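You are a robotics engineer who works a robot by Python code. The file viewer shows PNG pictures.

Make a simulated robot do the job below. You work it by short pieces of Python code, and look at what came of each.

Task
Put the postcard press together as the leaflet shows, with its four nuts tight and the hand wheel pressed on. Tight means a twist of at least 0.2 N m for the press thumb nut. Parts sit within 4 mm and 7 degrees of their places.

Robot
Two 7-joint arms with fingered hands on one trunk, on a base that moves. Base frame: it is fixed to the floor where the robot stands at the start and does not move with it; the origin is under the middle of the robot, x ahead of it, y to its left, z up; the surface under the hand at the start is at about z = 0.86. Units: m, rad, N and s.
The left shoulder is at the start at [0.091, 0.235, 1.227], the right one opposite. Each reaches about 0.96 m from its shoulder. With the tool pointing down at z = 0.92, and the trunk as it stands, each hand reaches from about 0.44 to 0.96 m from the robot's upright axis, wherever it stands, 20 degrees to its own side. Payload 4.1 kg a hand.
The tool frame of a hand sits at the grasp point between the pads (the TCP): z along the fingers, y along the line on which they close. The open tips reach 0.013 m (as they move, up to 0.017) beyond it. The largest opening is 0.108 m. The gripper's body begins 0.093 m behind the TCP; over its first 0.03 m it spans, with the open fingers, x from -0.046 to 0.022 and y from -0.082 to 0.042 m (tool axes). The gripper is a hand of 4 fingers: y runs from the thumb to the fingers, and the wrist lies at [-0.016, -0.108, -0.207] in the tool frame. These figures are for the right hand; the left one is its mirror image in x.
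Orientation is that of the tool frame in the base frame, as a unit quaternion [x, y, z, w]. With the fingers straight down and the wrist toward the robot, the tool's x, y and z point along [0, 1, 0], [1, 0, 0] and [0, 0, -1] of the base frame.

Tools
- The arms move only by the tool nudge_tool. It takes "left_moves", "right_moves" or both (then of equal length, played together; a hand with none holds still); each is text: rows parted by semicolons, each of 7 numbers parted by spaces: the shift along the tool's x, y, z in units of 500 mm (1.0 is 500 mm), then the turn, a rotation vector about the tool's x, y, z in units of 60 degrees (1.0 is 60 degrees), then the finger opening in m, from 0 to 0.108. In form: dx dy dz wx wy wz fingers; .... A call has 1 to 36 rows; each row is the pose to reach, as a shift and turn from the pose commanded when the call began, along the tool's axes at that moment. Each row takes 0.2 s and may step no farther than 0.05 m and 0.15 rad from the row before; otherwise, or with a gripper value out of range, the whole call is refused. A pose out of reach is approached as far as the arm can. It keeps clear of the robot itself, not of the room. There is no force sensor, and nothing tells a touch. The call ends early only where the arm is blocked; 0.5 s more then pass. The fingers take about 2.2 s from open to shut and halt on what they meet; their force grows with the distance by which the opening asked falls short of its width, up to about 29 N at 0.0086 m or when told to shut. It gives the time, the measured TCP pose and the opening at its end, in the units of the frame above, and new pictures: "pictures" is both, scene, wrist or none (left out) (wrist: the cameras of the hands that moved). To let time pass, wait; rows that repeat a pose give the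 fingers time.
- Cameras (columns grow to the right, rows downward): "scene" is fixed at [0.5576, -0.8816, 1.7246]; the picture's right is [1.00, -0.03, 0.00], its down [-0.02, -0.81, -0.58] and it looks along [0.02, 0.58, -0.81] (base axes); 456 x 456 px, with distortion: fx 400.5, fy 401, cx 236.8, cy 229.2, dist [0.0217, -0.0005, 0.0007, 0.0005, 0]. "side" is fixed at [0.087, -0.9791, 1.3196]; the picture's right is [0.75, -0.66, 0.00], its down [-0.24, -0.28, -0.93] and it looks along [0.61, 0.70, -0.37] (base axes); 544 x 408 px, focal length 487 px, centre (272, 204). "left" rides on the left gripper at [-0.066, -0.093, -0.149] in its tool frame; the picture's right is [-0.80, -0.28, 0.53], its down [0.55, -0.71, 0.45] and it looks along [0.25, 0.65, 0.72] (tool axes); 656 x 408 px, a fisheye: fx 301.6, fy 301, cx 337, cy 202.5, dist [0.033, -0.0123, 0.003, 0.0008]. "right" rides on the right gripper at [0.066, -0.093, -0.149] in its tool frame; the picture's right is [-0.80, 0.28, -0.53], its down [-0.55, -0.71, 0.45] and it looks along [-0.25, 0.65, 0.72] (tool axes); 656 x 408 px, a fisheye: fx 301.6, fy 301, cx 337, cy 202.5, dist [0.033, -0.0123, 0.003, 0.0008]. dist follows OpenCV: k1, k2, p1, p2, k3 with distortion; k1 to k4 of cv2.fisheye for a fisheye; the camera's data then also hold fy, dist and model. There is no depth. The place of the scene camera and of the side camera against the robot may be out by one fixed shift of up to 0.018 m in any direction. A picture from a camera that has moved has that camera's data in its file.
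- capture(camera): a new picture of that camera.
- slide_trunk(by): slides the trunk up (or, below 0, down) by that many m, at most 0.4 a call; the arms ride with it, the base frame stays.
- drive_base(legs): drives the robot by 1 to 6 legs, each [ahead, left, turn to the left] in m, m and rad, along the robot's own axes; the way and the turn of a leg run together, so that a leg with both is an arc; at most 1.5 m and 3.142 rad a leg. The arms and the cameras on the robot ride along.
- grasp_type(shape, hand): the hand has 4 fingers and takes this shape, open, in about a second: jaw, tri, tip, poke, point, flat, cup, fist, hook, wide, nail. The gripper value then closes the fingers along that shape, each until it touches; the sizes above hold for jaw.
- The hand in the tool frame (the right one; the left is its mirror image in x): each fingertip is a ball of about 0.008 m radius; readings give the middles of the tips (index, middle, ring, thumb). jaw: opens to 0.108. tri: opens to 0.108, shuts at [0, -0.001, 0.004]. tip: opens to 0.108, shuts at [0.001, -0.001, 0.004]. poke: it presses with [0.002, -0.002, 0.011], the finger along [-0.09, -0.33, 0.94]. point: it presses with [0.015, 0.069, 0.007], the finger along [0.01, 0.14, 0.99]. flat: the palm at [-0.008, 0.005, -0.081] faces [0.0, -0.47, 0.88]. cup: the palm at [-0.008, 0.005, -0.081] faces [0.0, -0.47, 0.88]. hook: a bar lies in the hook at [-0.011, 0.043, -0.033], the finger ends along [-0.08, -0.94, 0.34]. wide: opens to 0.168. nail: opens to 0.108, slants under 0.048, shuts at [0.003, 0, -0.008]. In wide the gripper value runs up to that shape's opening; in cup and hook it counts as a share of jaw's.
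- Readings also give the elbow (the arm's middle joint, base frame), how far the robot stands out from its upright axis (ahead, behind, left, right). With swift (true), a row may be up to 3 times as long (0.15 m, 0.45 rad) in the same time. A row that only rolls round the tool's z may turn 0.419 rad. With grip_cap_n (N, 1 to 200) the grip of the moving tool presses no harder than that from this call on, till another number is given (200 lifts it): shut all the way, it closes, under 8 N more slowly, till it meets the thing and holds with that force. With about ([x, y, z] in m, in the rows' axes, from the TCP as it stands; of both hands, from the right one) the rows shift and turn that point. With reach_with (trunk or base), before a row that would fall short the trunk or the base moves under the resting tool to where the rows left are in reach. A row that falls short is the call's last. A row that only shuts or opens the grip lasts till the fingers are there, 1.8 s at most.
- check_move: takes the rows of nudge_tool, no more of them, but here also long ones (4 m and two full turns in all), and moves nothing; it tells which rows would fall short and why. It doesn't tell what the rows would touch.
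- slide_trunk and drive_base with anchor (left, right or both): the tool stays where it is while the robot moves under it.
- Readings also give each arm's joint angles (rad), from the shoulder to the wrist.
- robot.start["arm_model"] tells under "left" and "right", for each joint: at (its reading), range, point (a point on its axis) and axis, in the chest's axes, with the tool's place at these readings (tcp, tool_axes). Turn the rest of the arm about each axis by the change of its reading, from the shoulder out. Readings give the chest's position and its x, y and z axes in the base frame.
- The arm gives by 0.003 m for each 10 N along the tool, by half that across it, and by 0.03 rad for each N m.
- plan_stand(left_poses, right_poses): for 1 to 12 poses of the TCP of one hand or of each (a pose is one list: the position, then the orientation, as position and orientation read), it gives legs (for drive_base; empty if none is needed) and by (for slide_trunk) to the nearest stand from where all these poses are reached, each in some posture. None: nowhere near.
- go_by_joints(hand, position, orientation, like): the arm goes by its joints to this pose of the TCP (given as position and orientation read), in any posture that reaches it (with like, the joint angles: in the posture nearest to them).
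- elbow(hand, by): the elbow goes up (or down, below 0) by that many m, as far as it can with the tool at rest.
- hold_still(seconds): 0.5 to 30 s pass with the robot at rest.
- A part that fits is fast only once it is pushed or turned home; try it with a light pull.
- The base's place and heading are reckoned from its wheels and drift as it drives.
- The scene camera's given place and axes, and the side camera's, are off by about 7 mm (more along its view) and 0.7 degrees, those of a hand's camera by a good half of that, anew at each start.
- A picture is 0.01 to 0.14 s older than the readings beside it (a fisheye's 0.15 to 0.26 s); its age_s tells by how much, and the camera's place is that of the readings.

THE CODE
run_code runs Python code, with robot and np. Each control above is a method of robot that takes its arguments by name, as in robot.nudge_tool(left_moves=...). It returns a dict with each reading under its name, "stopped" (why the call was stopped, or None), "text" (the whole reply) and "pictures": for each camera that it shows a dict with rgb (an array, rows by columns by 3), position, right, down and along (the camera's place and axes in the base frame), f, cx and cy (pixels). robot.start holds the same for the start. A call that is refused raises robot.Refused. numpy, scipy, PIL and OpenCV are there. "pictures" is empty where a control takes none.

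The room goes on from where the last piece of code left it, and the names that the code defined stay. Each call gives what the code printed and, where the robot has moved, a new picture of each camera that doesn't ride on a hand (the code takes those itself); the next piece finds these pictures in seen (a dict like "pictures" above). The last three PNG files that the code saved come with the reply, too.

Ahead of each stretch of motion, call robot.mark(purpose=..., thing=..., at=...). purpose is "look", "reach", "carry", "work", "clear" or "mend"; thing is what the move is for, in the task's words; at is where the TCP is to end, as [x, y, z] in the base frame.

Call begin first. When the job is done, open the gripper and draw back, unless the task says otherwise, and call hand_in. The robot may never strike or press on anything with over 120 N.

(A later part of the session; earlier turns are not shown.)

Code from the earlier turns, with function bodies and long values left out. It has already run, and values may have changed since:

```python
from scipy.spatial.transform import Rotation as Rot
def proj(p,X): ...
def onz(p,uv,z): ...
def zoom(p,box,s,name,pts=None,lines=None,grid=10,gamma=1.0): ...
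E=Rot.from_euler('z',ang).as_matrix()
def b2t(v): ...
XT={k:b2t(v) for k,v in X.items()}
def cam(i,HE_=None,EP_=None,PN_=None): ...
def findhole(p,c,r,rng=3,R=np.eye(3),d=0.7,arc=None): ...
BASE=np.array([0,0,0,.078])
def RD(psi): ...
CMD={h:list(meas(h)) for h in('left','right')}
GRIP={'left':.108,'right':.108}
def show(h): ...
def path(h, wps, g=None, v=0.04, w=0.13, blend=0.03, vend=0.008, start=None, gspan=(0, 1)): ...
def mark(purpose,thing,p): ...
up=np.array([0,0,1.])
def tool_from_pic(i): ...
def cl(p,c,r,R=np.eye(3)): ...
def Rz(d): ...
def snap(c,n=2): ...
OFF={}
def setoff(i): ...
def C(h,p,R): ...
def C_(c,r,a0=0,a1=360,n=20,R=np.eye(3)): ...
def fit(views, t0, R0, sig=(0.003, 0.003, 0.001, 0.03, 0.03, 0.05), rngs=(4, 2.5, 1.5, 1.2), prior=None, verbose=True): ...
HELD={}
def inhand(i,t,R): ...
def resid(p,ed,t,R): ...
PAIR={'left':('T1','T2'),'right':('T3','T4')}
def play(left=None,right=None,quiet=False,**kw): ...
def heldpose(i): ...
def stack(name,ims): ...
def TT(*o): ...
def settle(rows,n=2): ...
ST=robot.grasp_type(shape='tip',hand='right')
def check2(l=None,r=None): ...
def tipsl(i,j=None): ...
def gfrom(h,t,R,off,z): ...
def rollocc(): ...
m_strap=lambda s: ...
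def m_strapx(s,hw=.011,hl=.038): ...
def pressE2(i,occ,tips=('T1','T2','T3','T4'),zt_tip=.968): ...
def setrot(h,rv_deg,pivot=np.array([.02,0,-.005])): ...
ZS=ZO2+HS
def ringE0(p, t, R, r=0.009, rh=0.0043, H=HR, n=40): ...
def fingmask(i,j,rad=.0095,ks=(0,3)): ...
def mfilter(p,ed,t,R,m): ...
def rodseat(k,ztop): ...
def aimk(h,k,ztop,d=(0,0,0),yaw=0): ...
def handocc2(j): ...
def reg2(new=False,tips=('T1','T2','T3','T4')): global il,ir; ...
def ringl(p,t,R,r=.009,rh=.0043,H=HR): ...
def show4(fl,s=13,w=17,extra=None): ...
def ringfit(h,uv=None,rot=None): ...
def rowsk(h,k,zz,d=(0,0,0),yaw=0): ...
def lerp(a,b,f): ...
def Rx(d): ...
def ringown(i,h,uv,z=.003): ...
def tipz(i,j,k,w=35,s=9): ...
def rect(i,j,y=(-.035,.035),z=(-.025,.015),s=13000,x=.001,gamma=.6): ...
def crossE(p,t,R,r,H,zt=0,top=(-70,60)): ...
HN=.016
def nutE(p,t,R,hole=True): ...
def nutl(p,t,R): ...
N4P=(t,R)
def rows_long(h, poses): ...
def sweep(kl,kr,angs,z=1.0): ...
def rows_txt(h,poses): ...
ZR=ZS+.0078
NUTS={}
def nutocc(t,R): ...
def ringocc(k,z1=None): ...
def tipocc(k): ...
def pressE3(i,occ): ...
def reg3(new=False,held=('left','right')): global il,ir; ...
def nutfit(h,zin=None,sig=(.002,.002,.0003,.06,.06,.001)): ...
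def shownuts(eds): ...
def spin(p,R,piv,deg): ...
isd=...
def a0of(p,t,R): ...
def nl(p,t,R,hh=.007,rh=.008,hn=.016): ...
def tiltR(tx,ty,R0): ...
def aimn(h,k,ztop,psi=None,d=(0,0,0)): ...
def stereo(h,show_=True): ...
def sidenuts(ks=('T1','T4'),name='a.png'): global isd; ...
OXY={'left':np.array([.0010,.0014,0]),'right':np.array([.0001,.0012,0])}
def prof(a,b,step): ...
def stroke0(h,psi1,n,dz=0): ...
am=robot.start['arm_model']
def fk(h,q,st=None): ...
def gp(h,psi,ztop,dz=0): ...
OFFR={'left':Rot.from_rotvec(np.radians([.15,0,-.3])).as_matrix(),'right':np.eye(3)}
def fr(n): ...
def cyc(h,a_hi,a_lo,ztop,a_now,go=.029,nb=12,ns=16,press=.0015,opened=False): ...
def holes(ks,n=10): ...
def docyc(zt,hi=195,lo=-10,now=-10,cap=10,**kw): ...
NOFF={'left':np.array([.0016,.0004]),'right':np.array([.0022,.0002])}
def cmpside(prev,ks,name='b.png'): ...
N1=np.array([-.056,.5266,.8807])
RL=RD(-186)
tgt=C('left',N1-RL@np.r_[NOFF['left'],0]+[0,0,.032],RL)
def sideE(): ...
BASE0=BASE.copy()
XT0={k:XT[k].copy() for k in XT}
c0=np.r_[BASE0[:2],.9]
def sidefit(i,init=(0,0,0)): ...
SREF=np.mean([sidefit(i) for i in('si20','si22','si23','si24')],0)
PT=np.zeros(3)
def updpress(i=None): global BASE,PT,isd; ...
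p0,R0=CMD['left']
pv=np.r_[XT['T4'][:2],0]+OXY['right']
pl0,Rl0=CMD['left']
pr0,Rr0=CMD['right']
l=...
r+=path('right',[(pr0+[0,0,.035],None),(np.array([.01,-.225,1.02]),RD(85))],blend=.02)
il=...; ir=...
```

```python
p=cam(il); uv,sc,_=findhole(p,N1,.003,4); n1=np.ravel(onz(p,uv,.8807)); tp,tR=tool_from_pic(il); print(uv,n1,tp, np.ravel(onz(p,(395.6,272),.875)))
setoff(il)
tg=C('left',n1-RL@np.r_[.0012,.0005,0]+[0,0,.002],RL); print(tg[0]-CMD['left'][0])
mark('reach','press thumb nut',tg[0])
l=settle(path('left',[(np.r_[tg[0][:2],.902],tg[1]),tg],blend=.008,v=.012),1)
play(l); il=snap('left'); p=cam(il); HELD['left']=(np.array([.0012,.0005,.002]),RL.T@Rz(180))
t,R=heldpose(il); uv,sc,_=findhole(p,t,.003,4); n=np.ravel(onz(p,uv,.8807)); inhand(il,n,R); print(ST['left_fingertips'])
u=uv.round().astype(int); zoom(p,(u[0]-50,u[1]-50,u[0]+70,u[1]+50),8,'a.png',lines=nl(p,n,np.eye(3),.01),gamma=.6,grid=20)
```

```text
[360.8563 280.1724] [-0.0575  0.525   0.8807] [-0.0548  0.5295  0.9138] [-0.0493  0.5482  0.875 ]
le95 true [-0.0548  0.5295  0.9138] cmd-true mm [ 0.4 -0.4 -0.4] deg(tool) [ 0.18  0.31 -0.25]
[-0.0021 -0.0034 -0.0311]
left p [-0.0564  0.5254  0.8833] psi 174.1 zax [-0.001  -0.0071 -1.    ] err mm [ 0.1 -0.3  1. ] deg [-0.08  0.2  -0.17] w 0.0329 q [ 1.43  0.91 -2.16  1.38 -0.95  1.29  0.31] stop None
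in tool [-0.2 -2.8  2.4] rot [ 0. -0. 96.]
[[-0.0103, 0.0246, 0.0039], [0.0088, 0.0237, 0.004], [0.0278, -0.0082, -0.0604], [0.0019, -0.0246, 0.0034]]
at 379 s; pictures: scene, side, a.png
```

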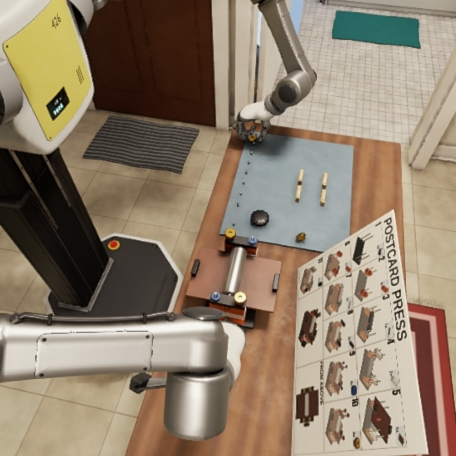

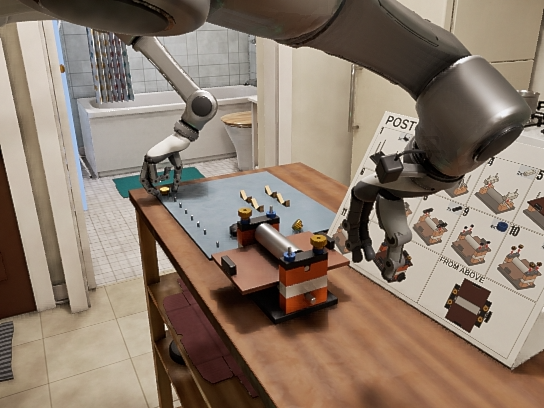

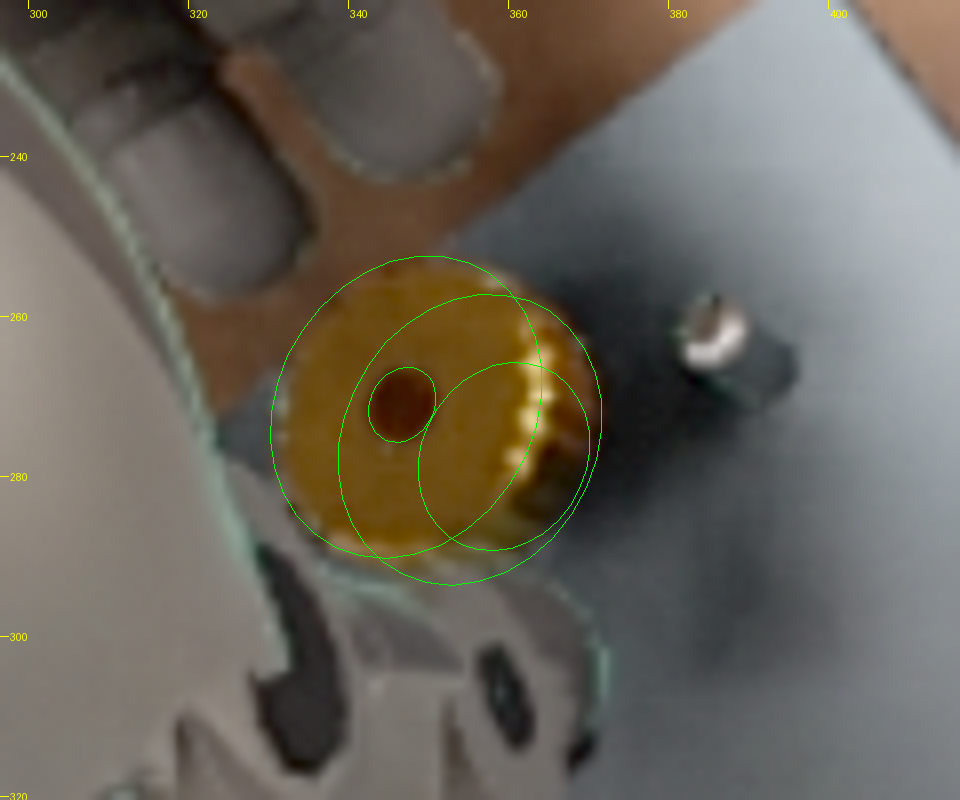

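```python
p0,R0=CMD['left']; p1=p0+R0@np.array([-.0008,-.0022,.0003])
play([(p1,R0,.028),(p1,R0,0),(p1,R0,0),(p1,R0,0)],grip_cap_n=8)
il=snap('left'); p=cam(il); t,R=heldpose(il); uv,sc,_=findhole(p,t,.003,6); n=np.ravel(onz(p,uv,.8807)); inhand(il,n,R); print(uv,ST['left_fingertips'])
u=uv.round().astype(int); zoom(p,(u[0]-50,u[1]-50,u[0]+70,u[1]+50),8,'a.png',lines=nl(p,n,np.eye(3),.01),gamma=.6,grid=20)
```

```text
left p [-0.0537  0.5264  0.883 ] psi 174.1 zax [ 0.0004 -0.0056 -1.    ] err mm [0.6 0.1 1. ] deg [ 0.01  0.13 -0.17] w 0.0183 q [ 1.43  0.91 -2.15  1.37 -0.95  1.3   0.31] stop None
in tool [2.4 3.3 2.3] rot [ 0.  0. 96.]
[340.2473 265.078 ] [[-0.0108, 0.0164, 0.0035], [0.0098, 0.0192, 0.0041], [0.0268, -0.0067, -0.0654], [0.0004, -0.016, 0.0029]]
at 380 s; pictures: scene, side, a.png
```

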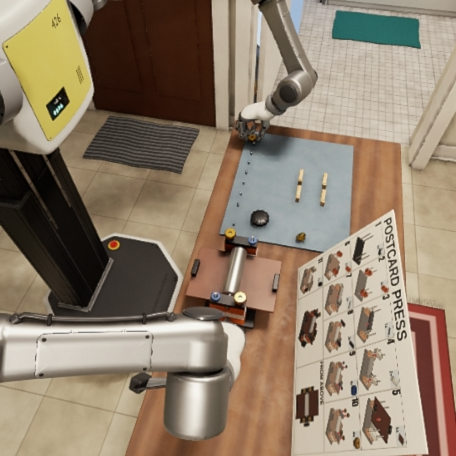

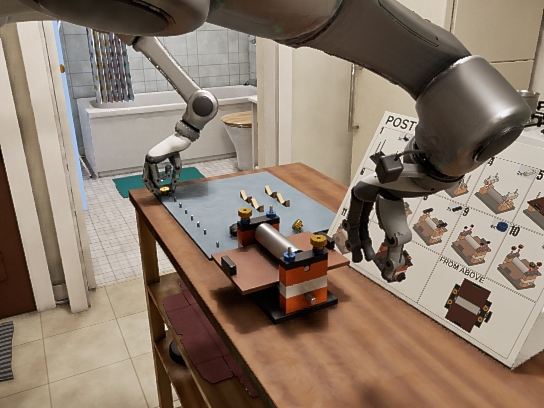

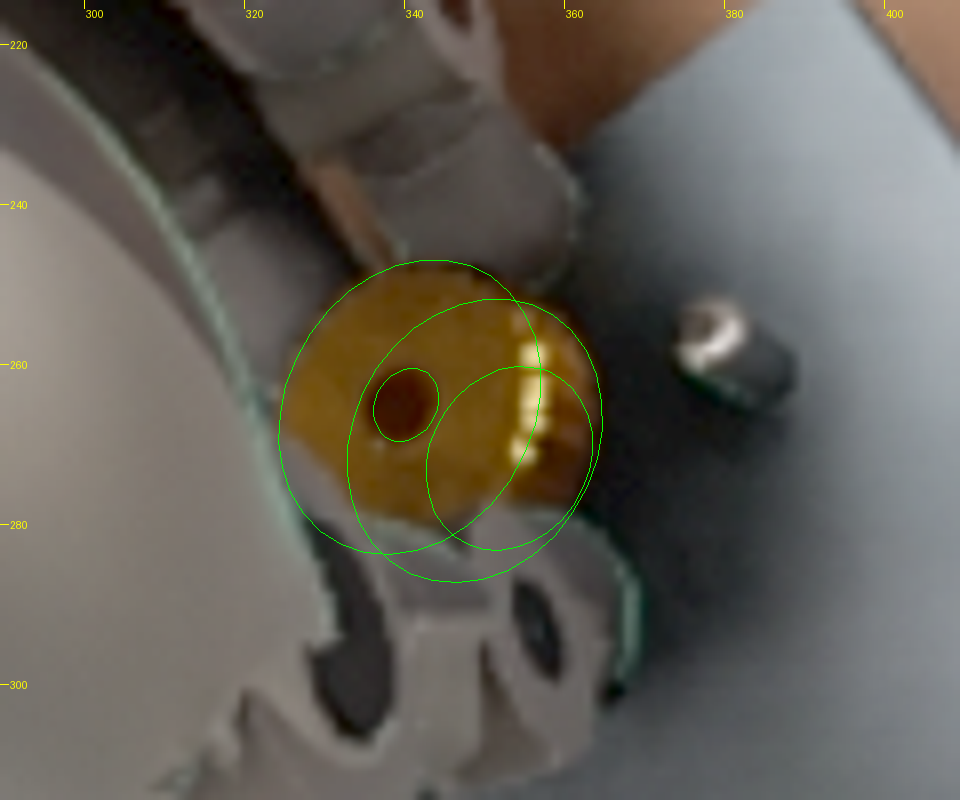

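```python
HELD['left']=(np.array([.0020,.0025,.0023]),RL.T@Rz(180)); OFF['left']=(np.array([.001,.001,.0005]),OFFR['left'])
PAIR0={k:v for k,v in PAIR.items()}
tg=aimn('left','T3',1.000,psi=-152); p0,R0=CMD['left']
l=settle(path('left',[(p0+[0,0,.05],None),(np.array([-.05,.36,1.01]),None),(np.array([-.04,.12,1.035]),RD(-165)),(np.r_[tg[0][:2]+[0,.01],1.03],tg[1]),tg],blend=.02,v=.038),2)
def stereo(h,k,show_=True,hub=True):
    i,j=(il,ir) if h=='left' else (ir,il); pl=cam(i); pr=cam(j); t,R=heldpose(i)
    ul,_,_=findhole(pl,t,.003,3,R); t=np.ravel(onz(pl,ul,t[2])); ur,sc,_=findhole(pr,t,.003,3,R); t=TT((i,ul),(j,ur))
    aL=a0of(pl,t,R); aR=a0of(pr,t,R)
    eL=mfilter(pl,nutE(pl,t,R),t,R,fingmask(i,i,.008,ks=(3,)))
    eR=mfilter(pr,[C_([0,0,0],.0113,aR-80,aR+80,24),C_([0,0,-.0003],.0118,aR+100,aR+260,24),C_([0,0,0],.003,0,360,16)]+([C_([0,0,-HN+.0005],.008,aR-70,aR+70,20)] if hub else []),t,R,np.zeros(pr['rgb'].shape[:2],np.uint8))
    tt,RR=fit([(pl,eL),(pr,eR)],t,R,sig=(.0006,.0006,.0006,.07,.07,.001),rngs=(2,1.5,1.2,1.2),verbose=False)
    print('top',tt[2].round(4),'top-rod',((tt-XT[k])[:2]*1000).round(1),'bottom-tip',((tt-RR[:,2]*HN-XT[k])*1000).round(1),'tilt',np.degrees(RR[:2,2]).round(1),resid(pl,eL,tt,RR),resid(pr,eR,tt,RR))
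    inhand(i,tt,RR)
    if show_:
        ims=[]
        for p,s,m in((pl,12,36),(pr,15,28)):
            u=proj(p,XT[k])[0].round().astype(int)
            ims.append(zoom(p,(u[0]-m,u[1]-m-3,u[0]+m,u[1]+m),s,None,gamma=.55,grid=10,lines=nl(p,tt,RR,.010)+[cl(p,np.r_[XT[k][:2],z],.009,np.eye(3)) for z in(ZR,ZS)],pts=proj(p,XT[k])))
        stack('b.png',ims)
if check2(l):
    mark('carry','press thumb nut',tg[0]); play(l); print(ST['left_fingertips'])
    updpress(); eds=reg3(True,held=('left',)); stereo('left','T3'); sidenuts(('T3',))
```

```text
left hand would fall short: row 20, 21, 22, 23 (row 20: joint 3 at its end (1 is at the shoulder); short by 0.008 m and 0.0 rad; the last pose is in reach with the trunk moved by -0.05 m; with reach_with the robot looks for a place from which the rows are in reach)
at 380 s; pictures: scene, side
```

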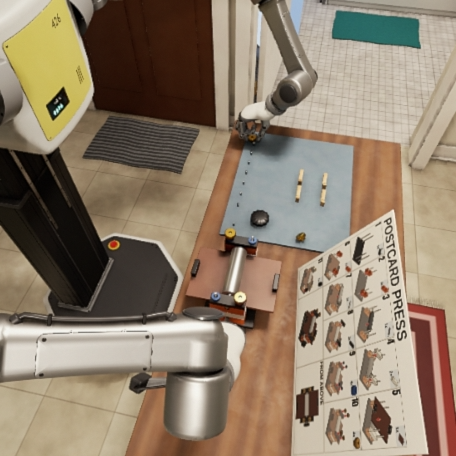

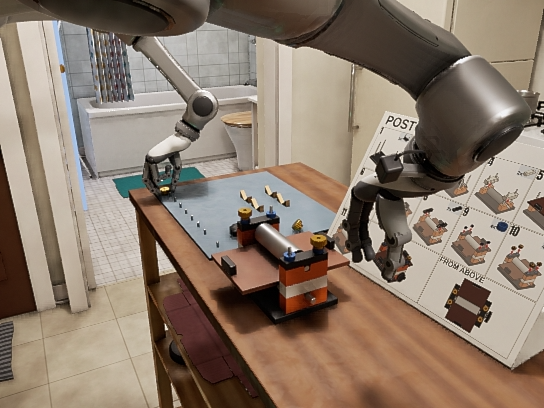

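```python
for ps_ in (-28,-38,-50):
    tg=aimn('left','T3',1.000,psi=ps_); p0,R0=CMD['left']
    l=settle(path('left',[(p0+[0,0,.05],None),(np.array([-.05,.36,1.01]),RD(-150)),(np.array([-.04,.12,1.035]),RD(-85)),(np.r_[tg[0][:2]+[0,.01],1.03],tg[1]),tg],blend=.02,v=.038,w=.14),2)
    print(ps_,len(l))
    if check2(l+[(tg[0]-[0,0,.012],tg[1],0)]): break
else: l=None
if l:
    mark('carry','press thumb nut',tg[0]); play(l); print(ST['left_fingertips'])
    updpress(); eds=reg3(True,held=('left',)); stereo('left','T3'); sidenuts(('T3',))
```

```text
-28 27
left hand would fall short: row 21 (row 21: the arm would meet the robot's body; short by 0.014 m and 0.07 rad; another posture of the arm reaches the last pose; with reach_with the robot looks for a place from which the rows are in reach)
-38 26
left hand would fall short: row 21 (row 21: the arm would meet the robot's body; short by 0.019 m and 0.087 rad; another posture of the arm reaches the last pose; with reach_with the robot looks for a place from which the rows are in reach)
-50 25
left hand would fall short: row 21 (row 21: the arm would meet the robot's body; short by 0.019 m and 0.052 rad; another posture of the arm reaches the last pose; with reach_with the robot looks for a place from which the rows are in reach)
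at 380 s; pictures: scene, side
```

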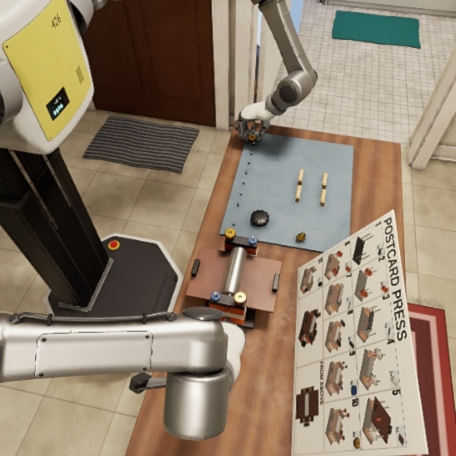

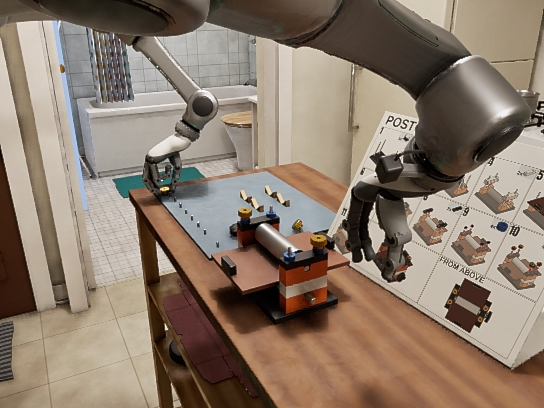

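```python
for ps_ in (-140,-125,-105,-85,-65,-45,-25):
    tg=aimn('left','T3',1.000,psi=ps_); p0,R0=CMD['left']
    mid_=(-186+ps_)/2
    l=settle(path('left',[(p0+[0,0,.05],None),(np.array([-.05,.36,1.0]),RD(-186+(ps_+186)*.3)),(np.array([-.035,.15,1.016]),RD(-186+(ps_+186)*.75)),(np.r_[tg[0][:2]+[0,.02],1.014],tg[1]),tg],blend=.015,v=.038,w=.14),2)
    print(ps_,len(l)); check2(l+[(tg[0]-[0,0,.012],tg[1],0)])
```

```text
-140 22
every row is in reach
-125 22
every row is in reach
-105 22
every row is in reach
-85 22
every row is in reach
-65 24
every row is in reach
-45 25
left hand would fall short: row 21 (row 21: the arm would meet the robot's body; short by 0.007 m and 0.017 rad; another posture of the arm reaches the last pose; with reach_with the robot looks for a place from which the rows are in reach)
-25 27
every row is in reach
at 380 s; pictures: scene, side
```

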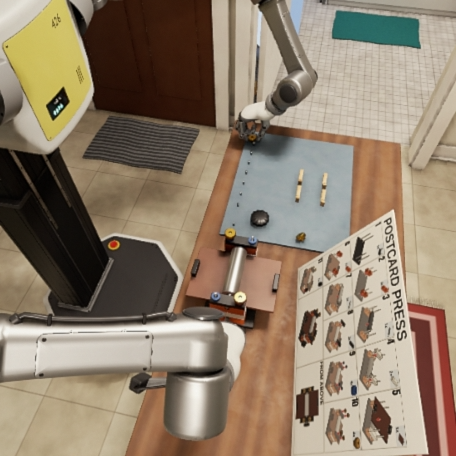

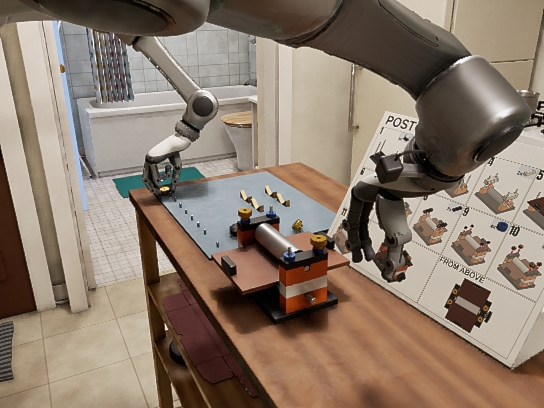

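```python
mark('carry','press thumb nut',tg[0]); play(l); print(ST['left_fingertips'])
updpress(); eds=reg3(True,held=('left',)); stereo('left','T3'); sidenuts(('T3',))
```

```text
left p [-0.0324 -0.0768  1.007 ] psi -25.1 zax [-0.0084  0.0009 -1.    ] err mm [-0.5  0.3  4.2] deg [-0.02  0.35 -0.41] w 0.0188 q [ 2.05 -0.05 -2.06  1.63  1.01 -0.75  2.12] stop None
[[-0.0099, 0.0162, 0.0044], [0.0098, 0.018, 0.0041], [0.0281, -0.0032, -0.0701], [0.0004, -0.016, 0.0029]]
press moved [-0.69 -1.13  0.98]
reg le98 [ 1.19  0.45 -1.84 -2.73  2.59  2.72] [0.3, 0.2, 0.3, 0.05, -0.95, -0.1, 0.3, 1.4, -0.1, 0.1, -0.4, 0.5, 0.1, 1.1, -0.7, 0.05]
le98 true [-0.0354 -0.0784  1.0035] cmd-true mm [ 3.5  1.3 -0.7] deg(tool) [-0.36  0.23 -0.63]
reg ri89 [-0.98  0.17  1.06  2.07 -0.95 -0.42] [-0.3, -1.3, -0.1, -0.15, -0.15, -0.2, -0.1, 0.3, 0.2, 0.5, 0.1, 0.3, 0.5]
ri89 true [ 0.008  -0.2275  1.0182] cmd-true mm [2.  2.5 1.8] deg(tool) [ 0.17 -0.4  -0.18]
[-0.0319 -0.0775  1.0024] [np.float64(0.11), np.float64(0.08)]
top 1.0024 top-rod [-2.1 -0.4] bottom-tip [-2.2  0.3  5.7] tilt [ 0.3 -2.3] [-0.05, -0.2, -0.05] [-0.3, -0.1, 0.5, 0.15]
in tool [2.1 2.9 1.1] rot [ 1.22  2.26 96.01]
at 387 s; pictures: scene, side, b.png, a.png
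```

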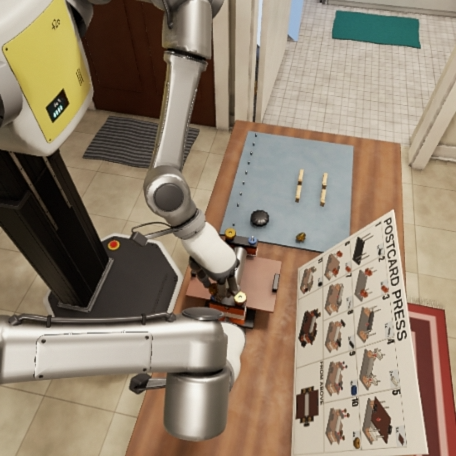

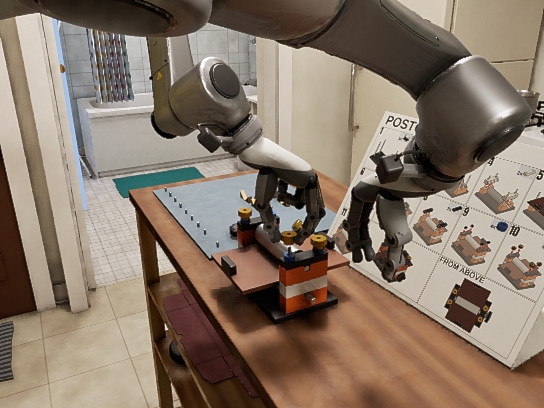

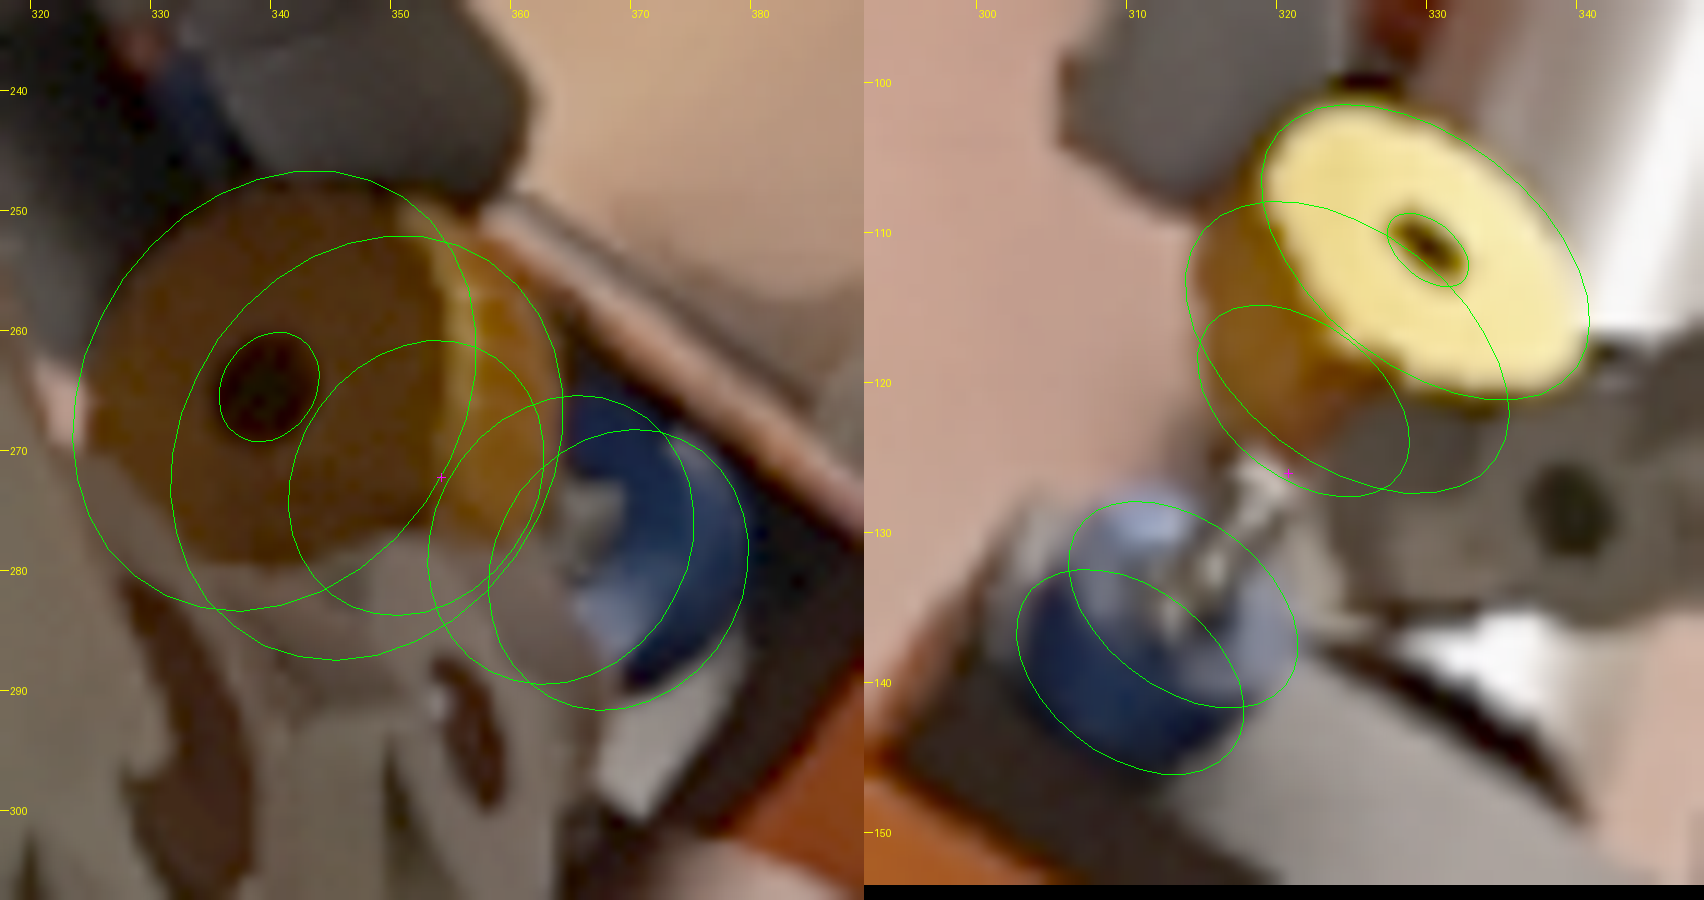

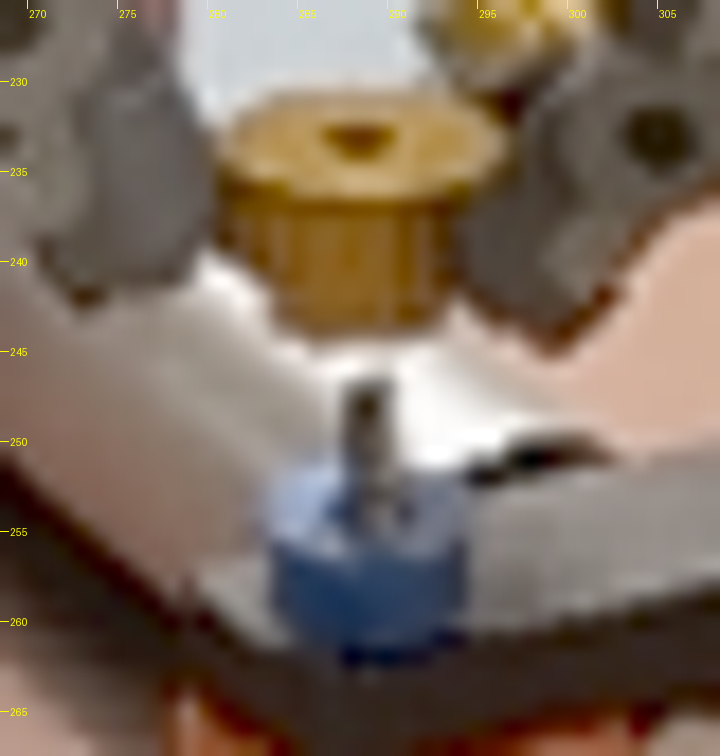

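```python
HELD['left']=(HELD['left'][0],heldpose(il)[1].T@np.eye(3)) if False else HELD['left']
t,R=heldpose(il); inhand(il,t,tiltR(.2,-1.5,R))
tg=aimn('left','T3',.9978); print(tg[0]-CMD['left'][0])
mark('carry','press thumb nut',tg[0]-[0,0,.011])
play([lerp((*CMD['left'],0),(*tg,0),.6)]+[(*tg,0)]*4)
eds=reg3(True,held=('left',)); stereo('left','T3'); sidenuts(('T3',))
```

```text
in tool [2.1 2.9 1.1] rot [ 1.03  1.4  96.01]
[ 0.0021  0.0004 -0.0046]
left p [-0.0319 -0.0766  0.9996] psi -24.8 zax [-0.0051 -0.0222 -0.9997] err mm [-2.   0.1  1.4] deg [ 0.16  0.35 -0.16] w 0.019 q [ 1.98 -0.03 -2.02  1.63  0.95 -0.81  2.1 ] stop None
reg le99 [ 0.85  0.88 -0.47 -0.7   3.2   3.2 ] [0.2, 0.1, 0.2, -0.05, -1.0, -0.1, 0.1, 0.0, 0.2, -0.4, 0.65, 0.15, 1.2, -0.1]
le99 true [-0.0329 -0.0781  0.999 ] cmd-true mm [ 3.   1.4 -0.8] deg(tool) [-0.56  0.06 -0.38]
reg ri90 [-0.89  0.38  0.88  1.57 -0.85 -0.41] [-0.7, -0.3, 0.0, -0.3, -0.35, -0.1, -0.15, 0.3, 0.35, 1.05, 0.6, 0.55]
ri90 true [ 0.0083 -0.2276  1.0182] cmd-true mm [1.7 2.6 1.8] deg(tool) [ 0.15 -0.39 -0.19]
[-0.0291 -0.077   0.9974] [np.float64(0.03), np.float64(0.02)]
top 0.9974 top-rod [0.6 0.1] bottom-tip [0.6 0.2 0.7] tilt [ 0.3 -0.3] [-0.2, -0.3, -0.2] [-0.15, -0.1, 0.4, -0.2]
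in tool [2.3 3.  1.6] rot [ 0.85  1.51 96.01]
at 388 s; pictures: scene, side, b.png, a.png
```

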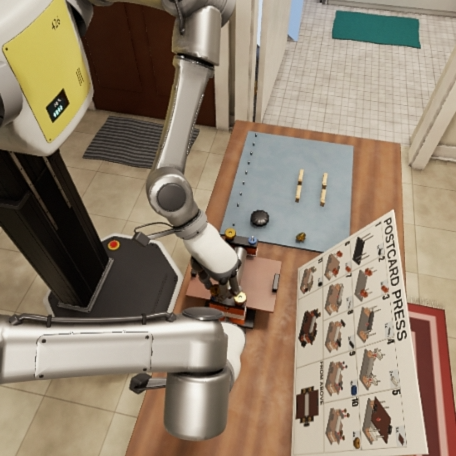

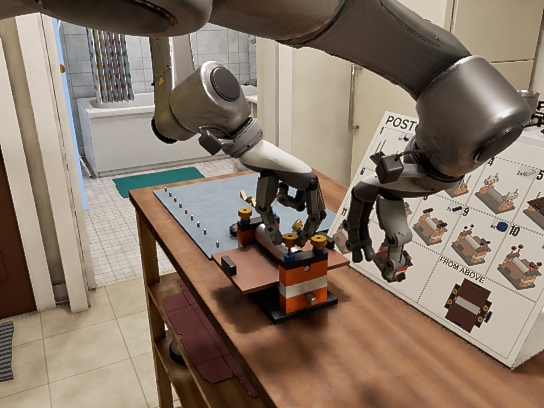

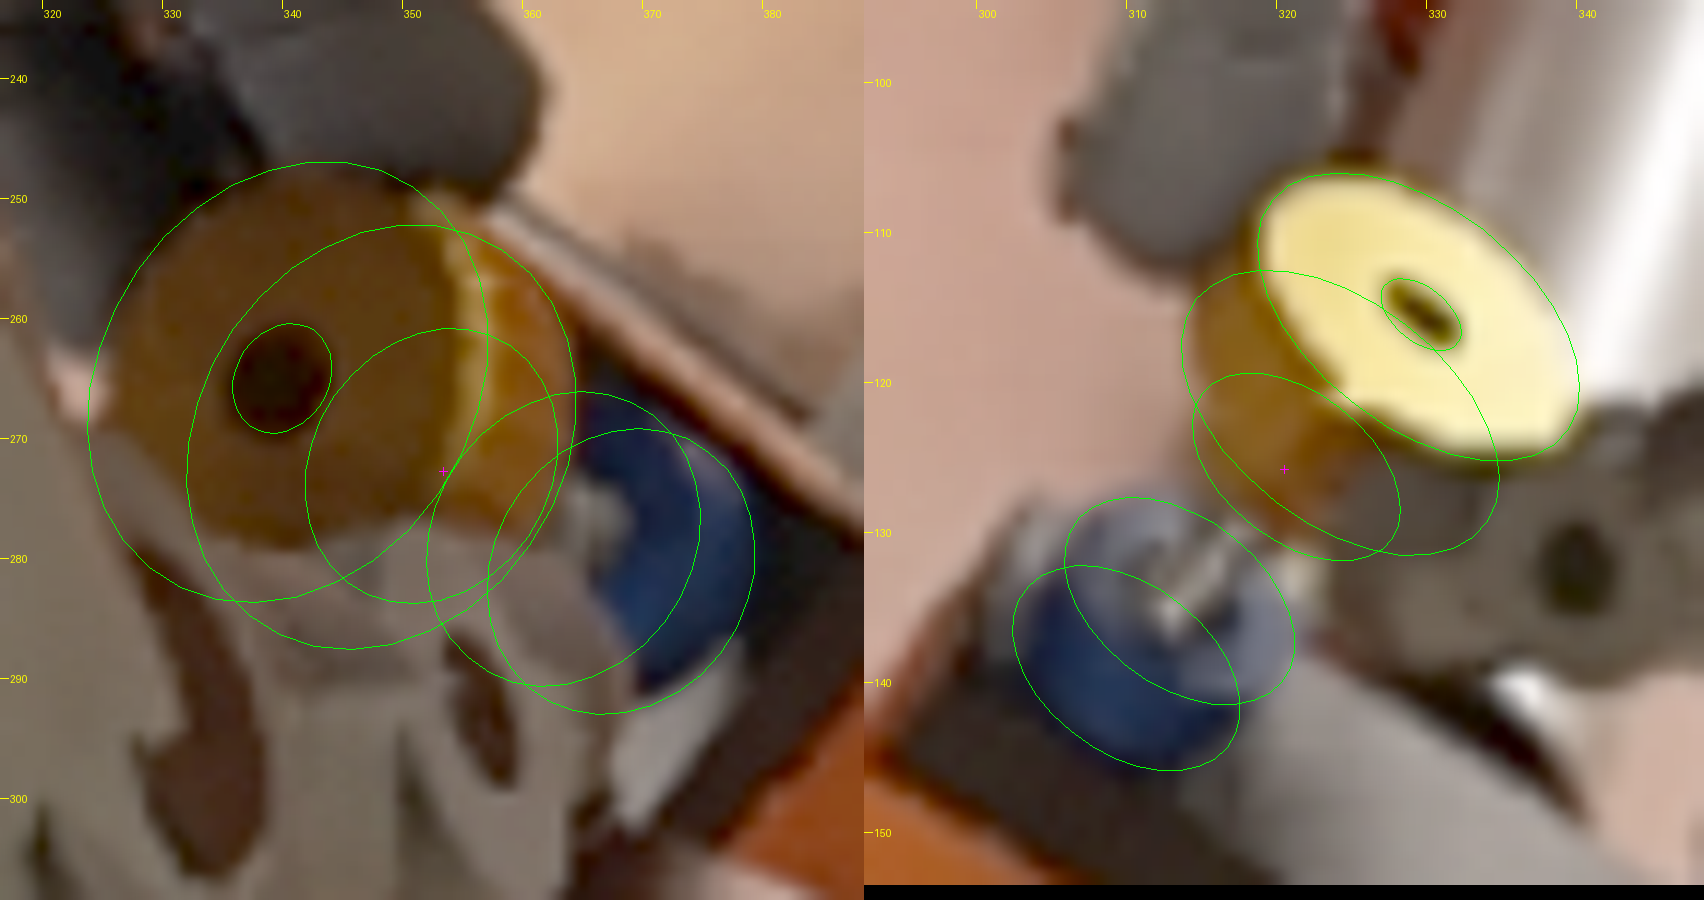

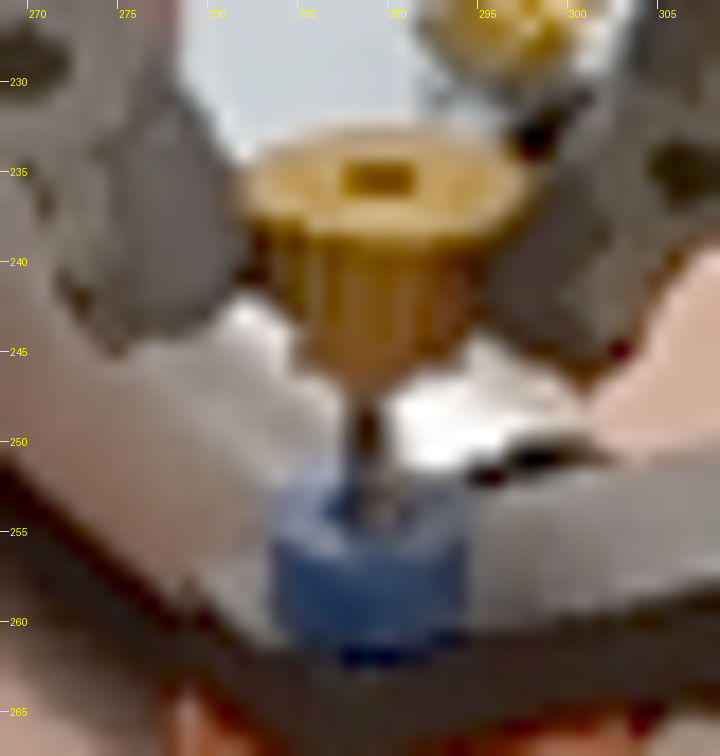

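```python
p0,R0=CMD['left']
play([(p0+[-.0005,0,-d],R0,0) for d in (.001,.0025,.004,.006,.008,.009,.009,.009)])
eds=reg3(True,held=('left',)); stereo('left','T3'); sidenuts(('T3',)); print(ST['left_fingertips'])
```

```text
left p [-0.0311 -0.0775  0.9921] psi -24.8 zax [-0.0051 -0.0222 -0.9997] err mm [-0.7 -0.8  2.9] deg [ 0.16  0.35 -0.16] w 0.0149 q [ 1.91 -0.02 -1.98  1.61  0.93 -0.86  2.05] stop None
reg le100 [ 1.12  0.33 -0.38 -0.19  3.4   1.07] [0.3, 0.1, 0.2, 0.0, -0.9, -0.1, 0.2, 1.3, 0.0, 0.6, -0.4, 0.5, 0.4, 1.4, -0.05]
le100 true [-0.0329 -0.0789  0.991 ] cmd-true mm [ 2.5  2.2 -1.8] deg(tool) [-0.56  0.19 -0.35]
reg ri91 [-0.59  0.17  0.48  1.49 -0.61 -0.83] [0.05, -0.3, -0.35, -0.2, -0.3, 0.2, 0.2, 0.4, 0.2, -1.0]
ri91 true [ 0.0081 -0.2277  1.0189] cmd-true mm [1.9 2.7 1.1] deg(tool) [ 0.14 -0.34 -0.18]
[-0.0288 -0.078   0.9892] [np.float64(0.09), np.float64(0.06)]
top 0.9892 top-rod [ 0.8 -0.7] bottom-tip [ 0.5 -0.3 -7.5] tilt [ 1.1 -1.4] [-0.1, -0.2, -0.1] [0.0, -0.4, 0.2, -0.5]
in tool [2.4 3.1 1.8] rot [ 0.59  3.15 96.02]
[[-0.0095, 0.0138, 0.0044], [0.0092, 0.0152, 0.0032], [0.0281, -0.0032, -0.0701], [0.0006, -0.0141, 0.0031]]
at 390 s; pictures: scene, side, b.png, a.png
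```

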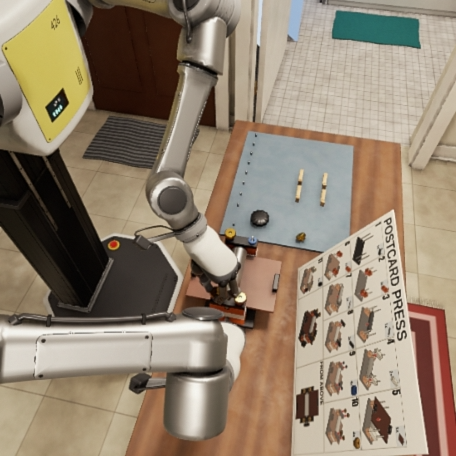

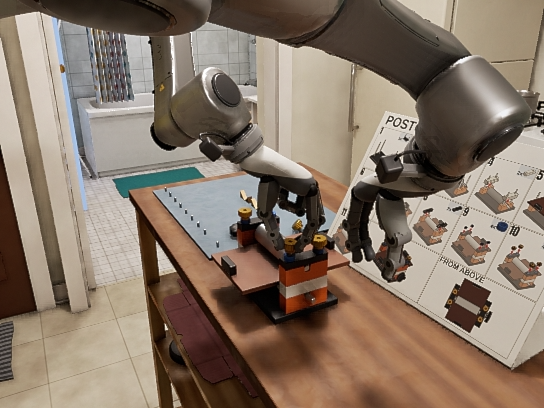

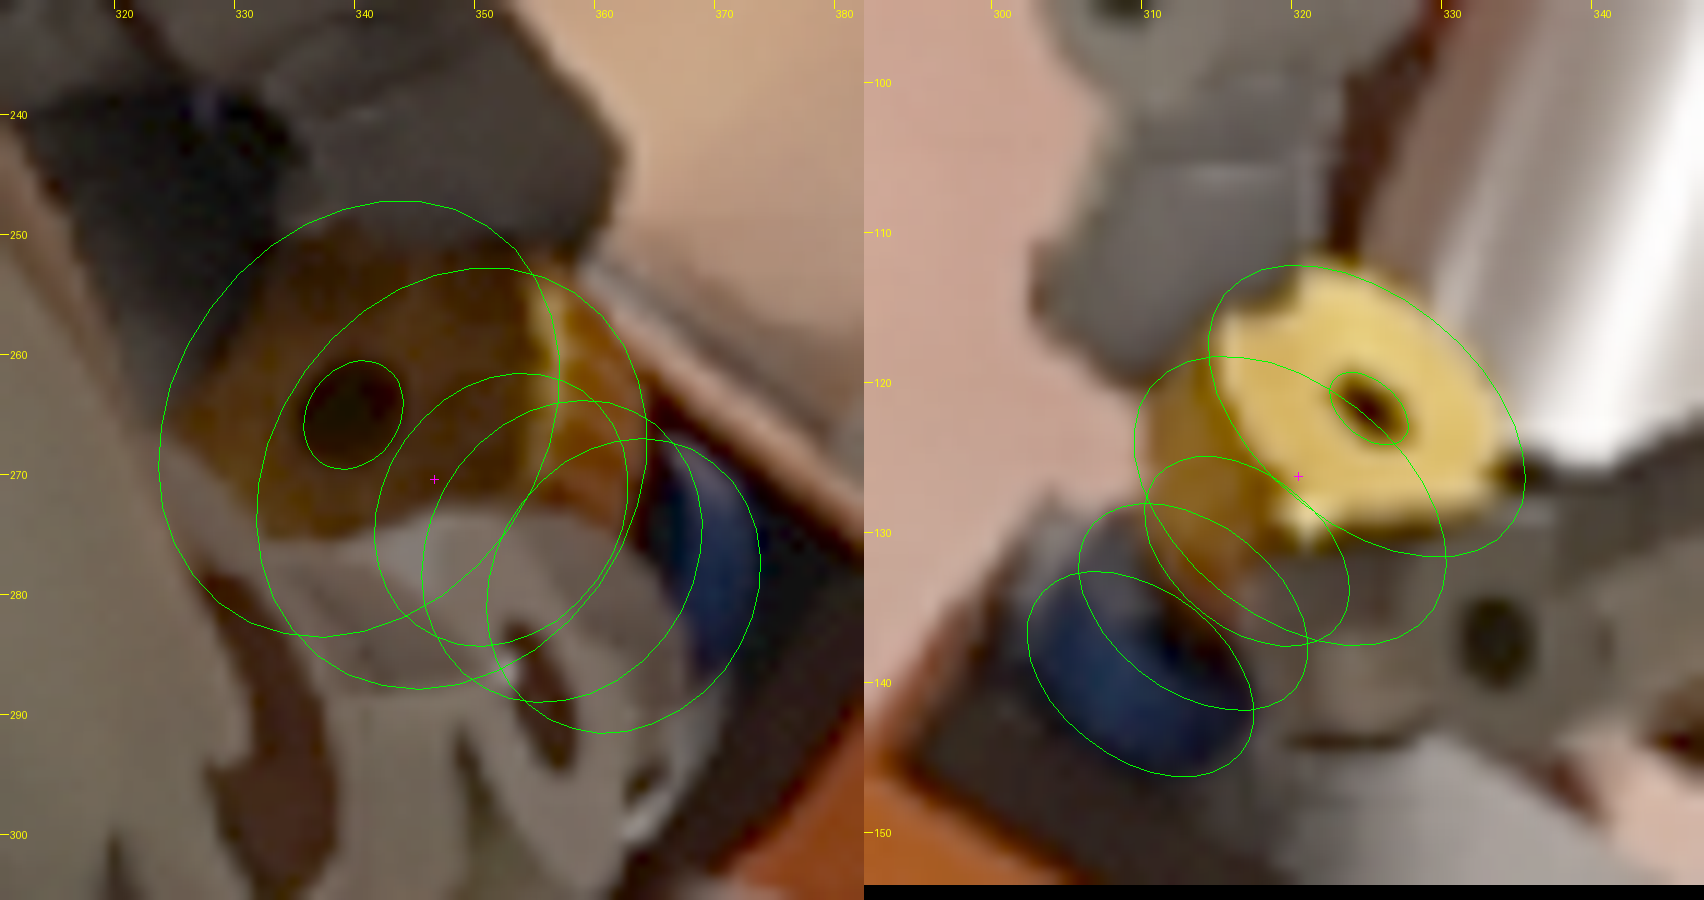

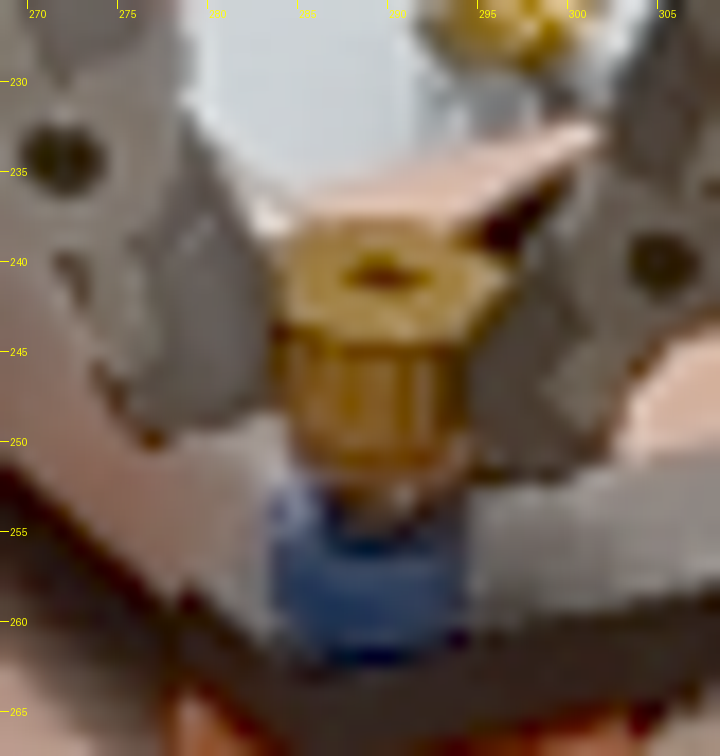

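```python
print(N4P)
def leanR(az,th,roll=14):
    a=np.array([np.sin(np.radians(th))*np.cos(np.radians(az)),np.sin(np.radians(th))*np.sin(np.radians(az)),np.cos(np.radians(th))])
    hh=np.array([np.cos(np.radians(az+90)),np.sin(np.radians(az+90)),0]); u=up-(up@a)*a; u/=np.linalg.norm(u)
    y=np.cos(np.radians(roll))*hh+np.sin(np.radians(roll))*u; z=-a
    return np.array([np.cross(y,z),y,z]).T
n4=np.array([.1333,.1815,.8813]); R4=leanR(147,43); tcp4=n4-R4@np.array([.0015,.0005,.001])
for nm,v in(('cam',[-.066,-.093,-.149]),('wrist',[.016,-.108,-.207]),('index',[-.0097,.022,.004]),('thumb',[0,-.023,.004]),('thumbbase',[-.01,-.06,-.07]),('knuckle',[-.012,.03,-.1])): print(nm,tcp4+R4@np.array(v))
OFF['left']=(np.array([.001,.0005,0]),OFFR['left'])
pre=C('left',tcp4-R4[:,2]*.034,R4); p0,R0=CMD['left']; p1=p0-[0,0,.0035]
l=[(p0-[0,0,.002],R0,0),(p1,R0,0),(p1,R0,.027)]
GRIP['left']=.027
l+=settle(path('left',[(p1+[0,0,.027],None),(np.array([-.01,.06,1.03]),RD(-70)),(np.array([.06,.20,1.0]),leanR(150,22,6)),(pre[0]-R4[:,2]*.03,pre[1]),pre],start=(p1,R0),g=.034,gspan=(.2,.5),blend=.015,v=.036,w=.14),2)
GRIP['left']=0; print(len(l)); ok=check2(l+[(*C('left',tcp4,R4),.034)])
```

```text
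(array([0.1333, 0.1815, 0.8813]), array([[-0.5535,  0.5499, -0.6255],
       [-0.8326, -0.3815,  0.4014],
       [-0.0179,  0.743 ,  0.6691]]))
cam [0.034  0.3347 0.9309]
wrist [0.0661 0.3548 1.0251]
index [0.1187 0.1629 0.8752]
thumb [0.1429 0.202  0.8742]
thumbbase [0.1073 0.265  0.9156]
knuckle [0.0545 0.1946 0.9511]
24
every row is in reach
at 390 s; pictures: scene, side
```

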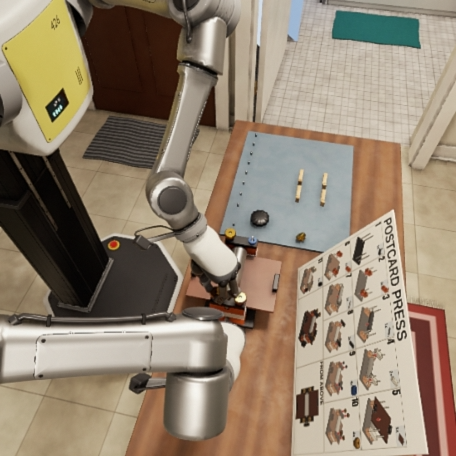

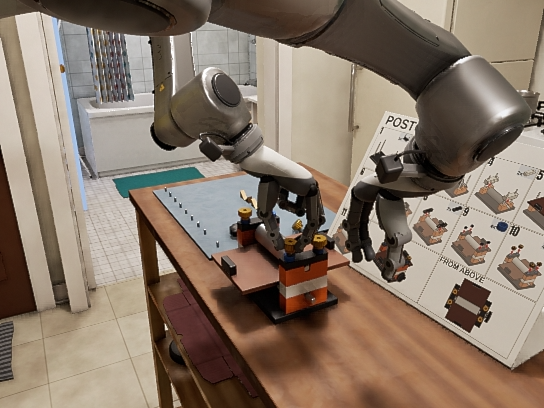

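```python
mark('clear','press thumb nut',p1+[0,0,.027]); play(l[:3],quiet=True)
mark('reach','press thumb nut',C('left',tcp4,R4)[0]); play(l[3:])
def fkpts(h,st=None):
    st=st or ST; m=am[h]; q=np.array(st[h+'_joint angles'])-m['at']; P=np.array(m['point']+[m['tcp']],float); A=np.array(m['axis'],float)
    for j in range(7):
        Q=Rot.from_rotvec(A[j]/np.linalg.norm(A[j])*q[j]).as_matrix(); P[j+1:]=(P[j+1:]-P[j])@Q.T+P[j]; A[j+1:]=A[j+1:]@Q.T
    cp=np.array(st['chest position']); cA=np.array(st['chest axes'])
    return np.array([b2t(cp+v@cA) for v in P]),np.array([E.T@(v@cA) for v in A])
P_,A_=fkpts('left'); print(P_[3:],A_[5])
il=snap('left'); ir=snap('right'); updpress(); NUTS['T3']=.985
p=cam(il); u=proj(p,n4)[0].round().astype(int)
zoom(p,(u[0]-45,u[1]-40,u[0]+45,u[1]+40),12,'a.png',lines=nl(p,*N4P,.01),gamma=.6,grid=10)
sidenuts(('T3',),'b.png'); holes(('T3','T4'))
```

```text
left p [0.1128 0.1963 0.9079] psi -112.4 zax [ 0.5711 -0.3699 -0.7328] err mm [-0.5  0.5  2.1] deg [ 0.02  0.09 -0.11] w 0.034 q [ 1.07  0.7  -1.64  1.47 -0.02  0.18  0.32] stop None
[[-0.1383  0.6201  1.1865]
 [-0.0733  0.5588  1.1218]
 [ 0.0442  0.3684  1.0539]
 [ 0.057   0.3221  1.0272]
 [ 0.1104  0.1963  0.9097]] [-0.4849  0.3316 -0.8093]
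press moved [-0.72 -1.17  1.  ]
T3 hole [289.37 242.47] centroid 289.24 242.48 sc 18.5
T4 hole [318.16 237.43] centroid 318.15 237.46 sc 16.9
at 397 s; pictures: scene, side, a.png, b.png
```

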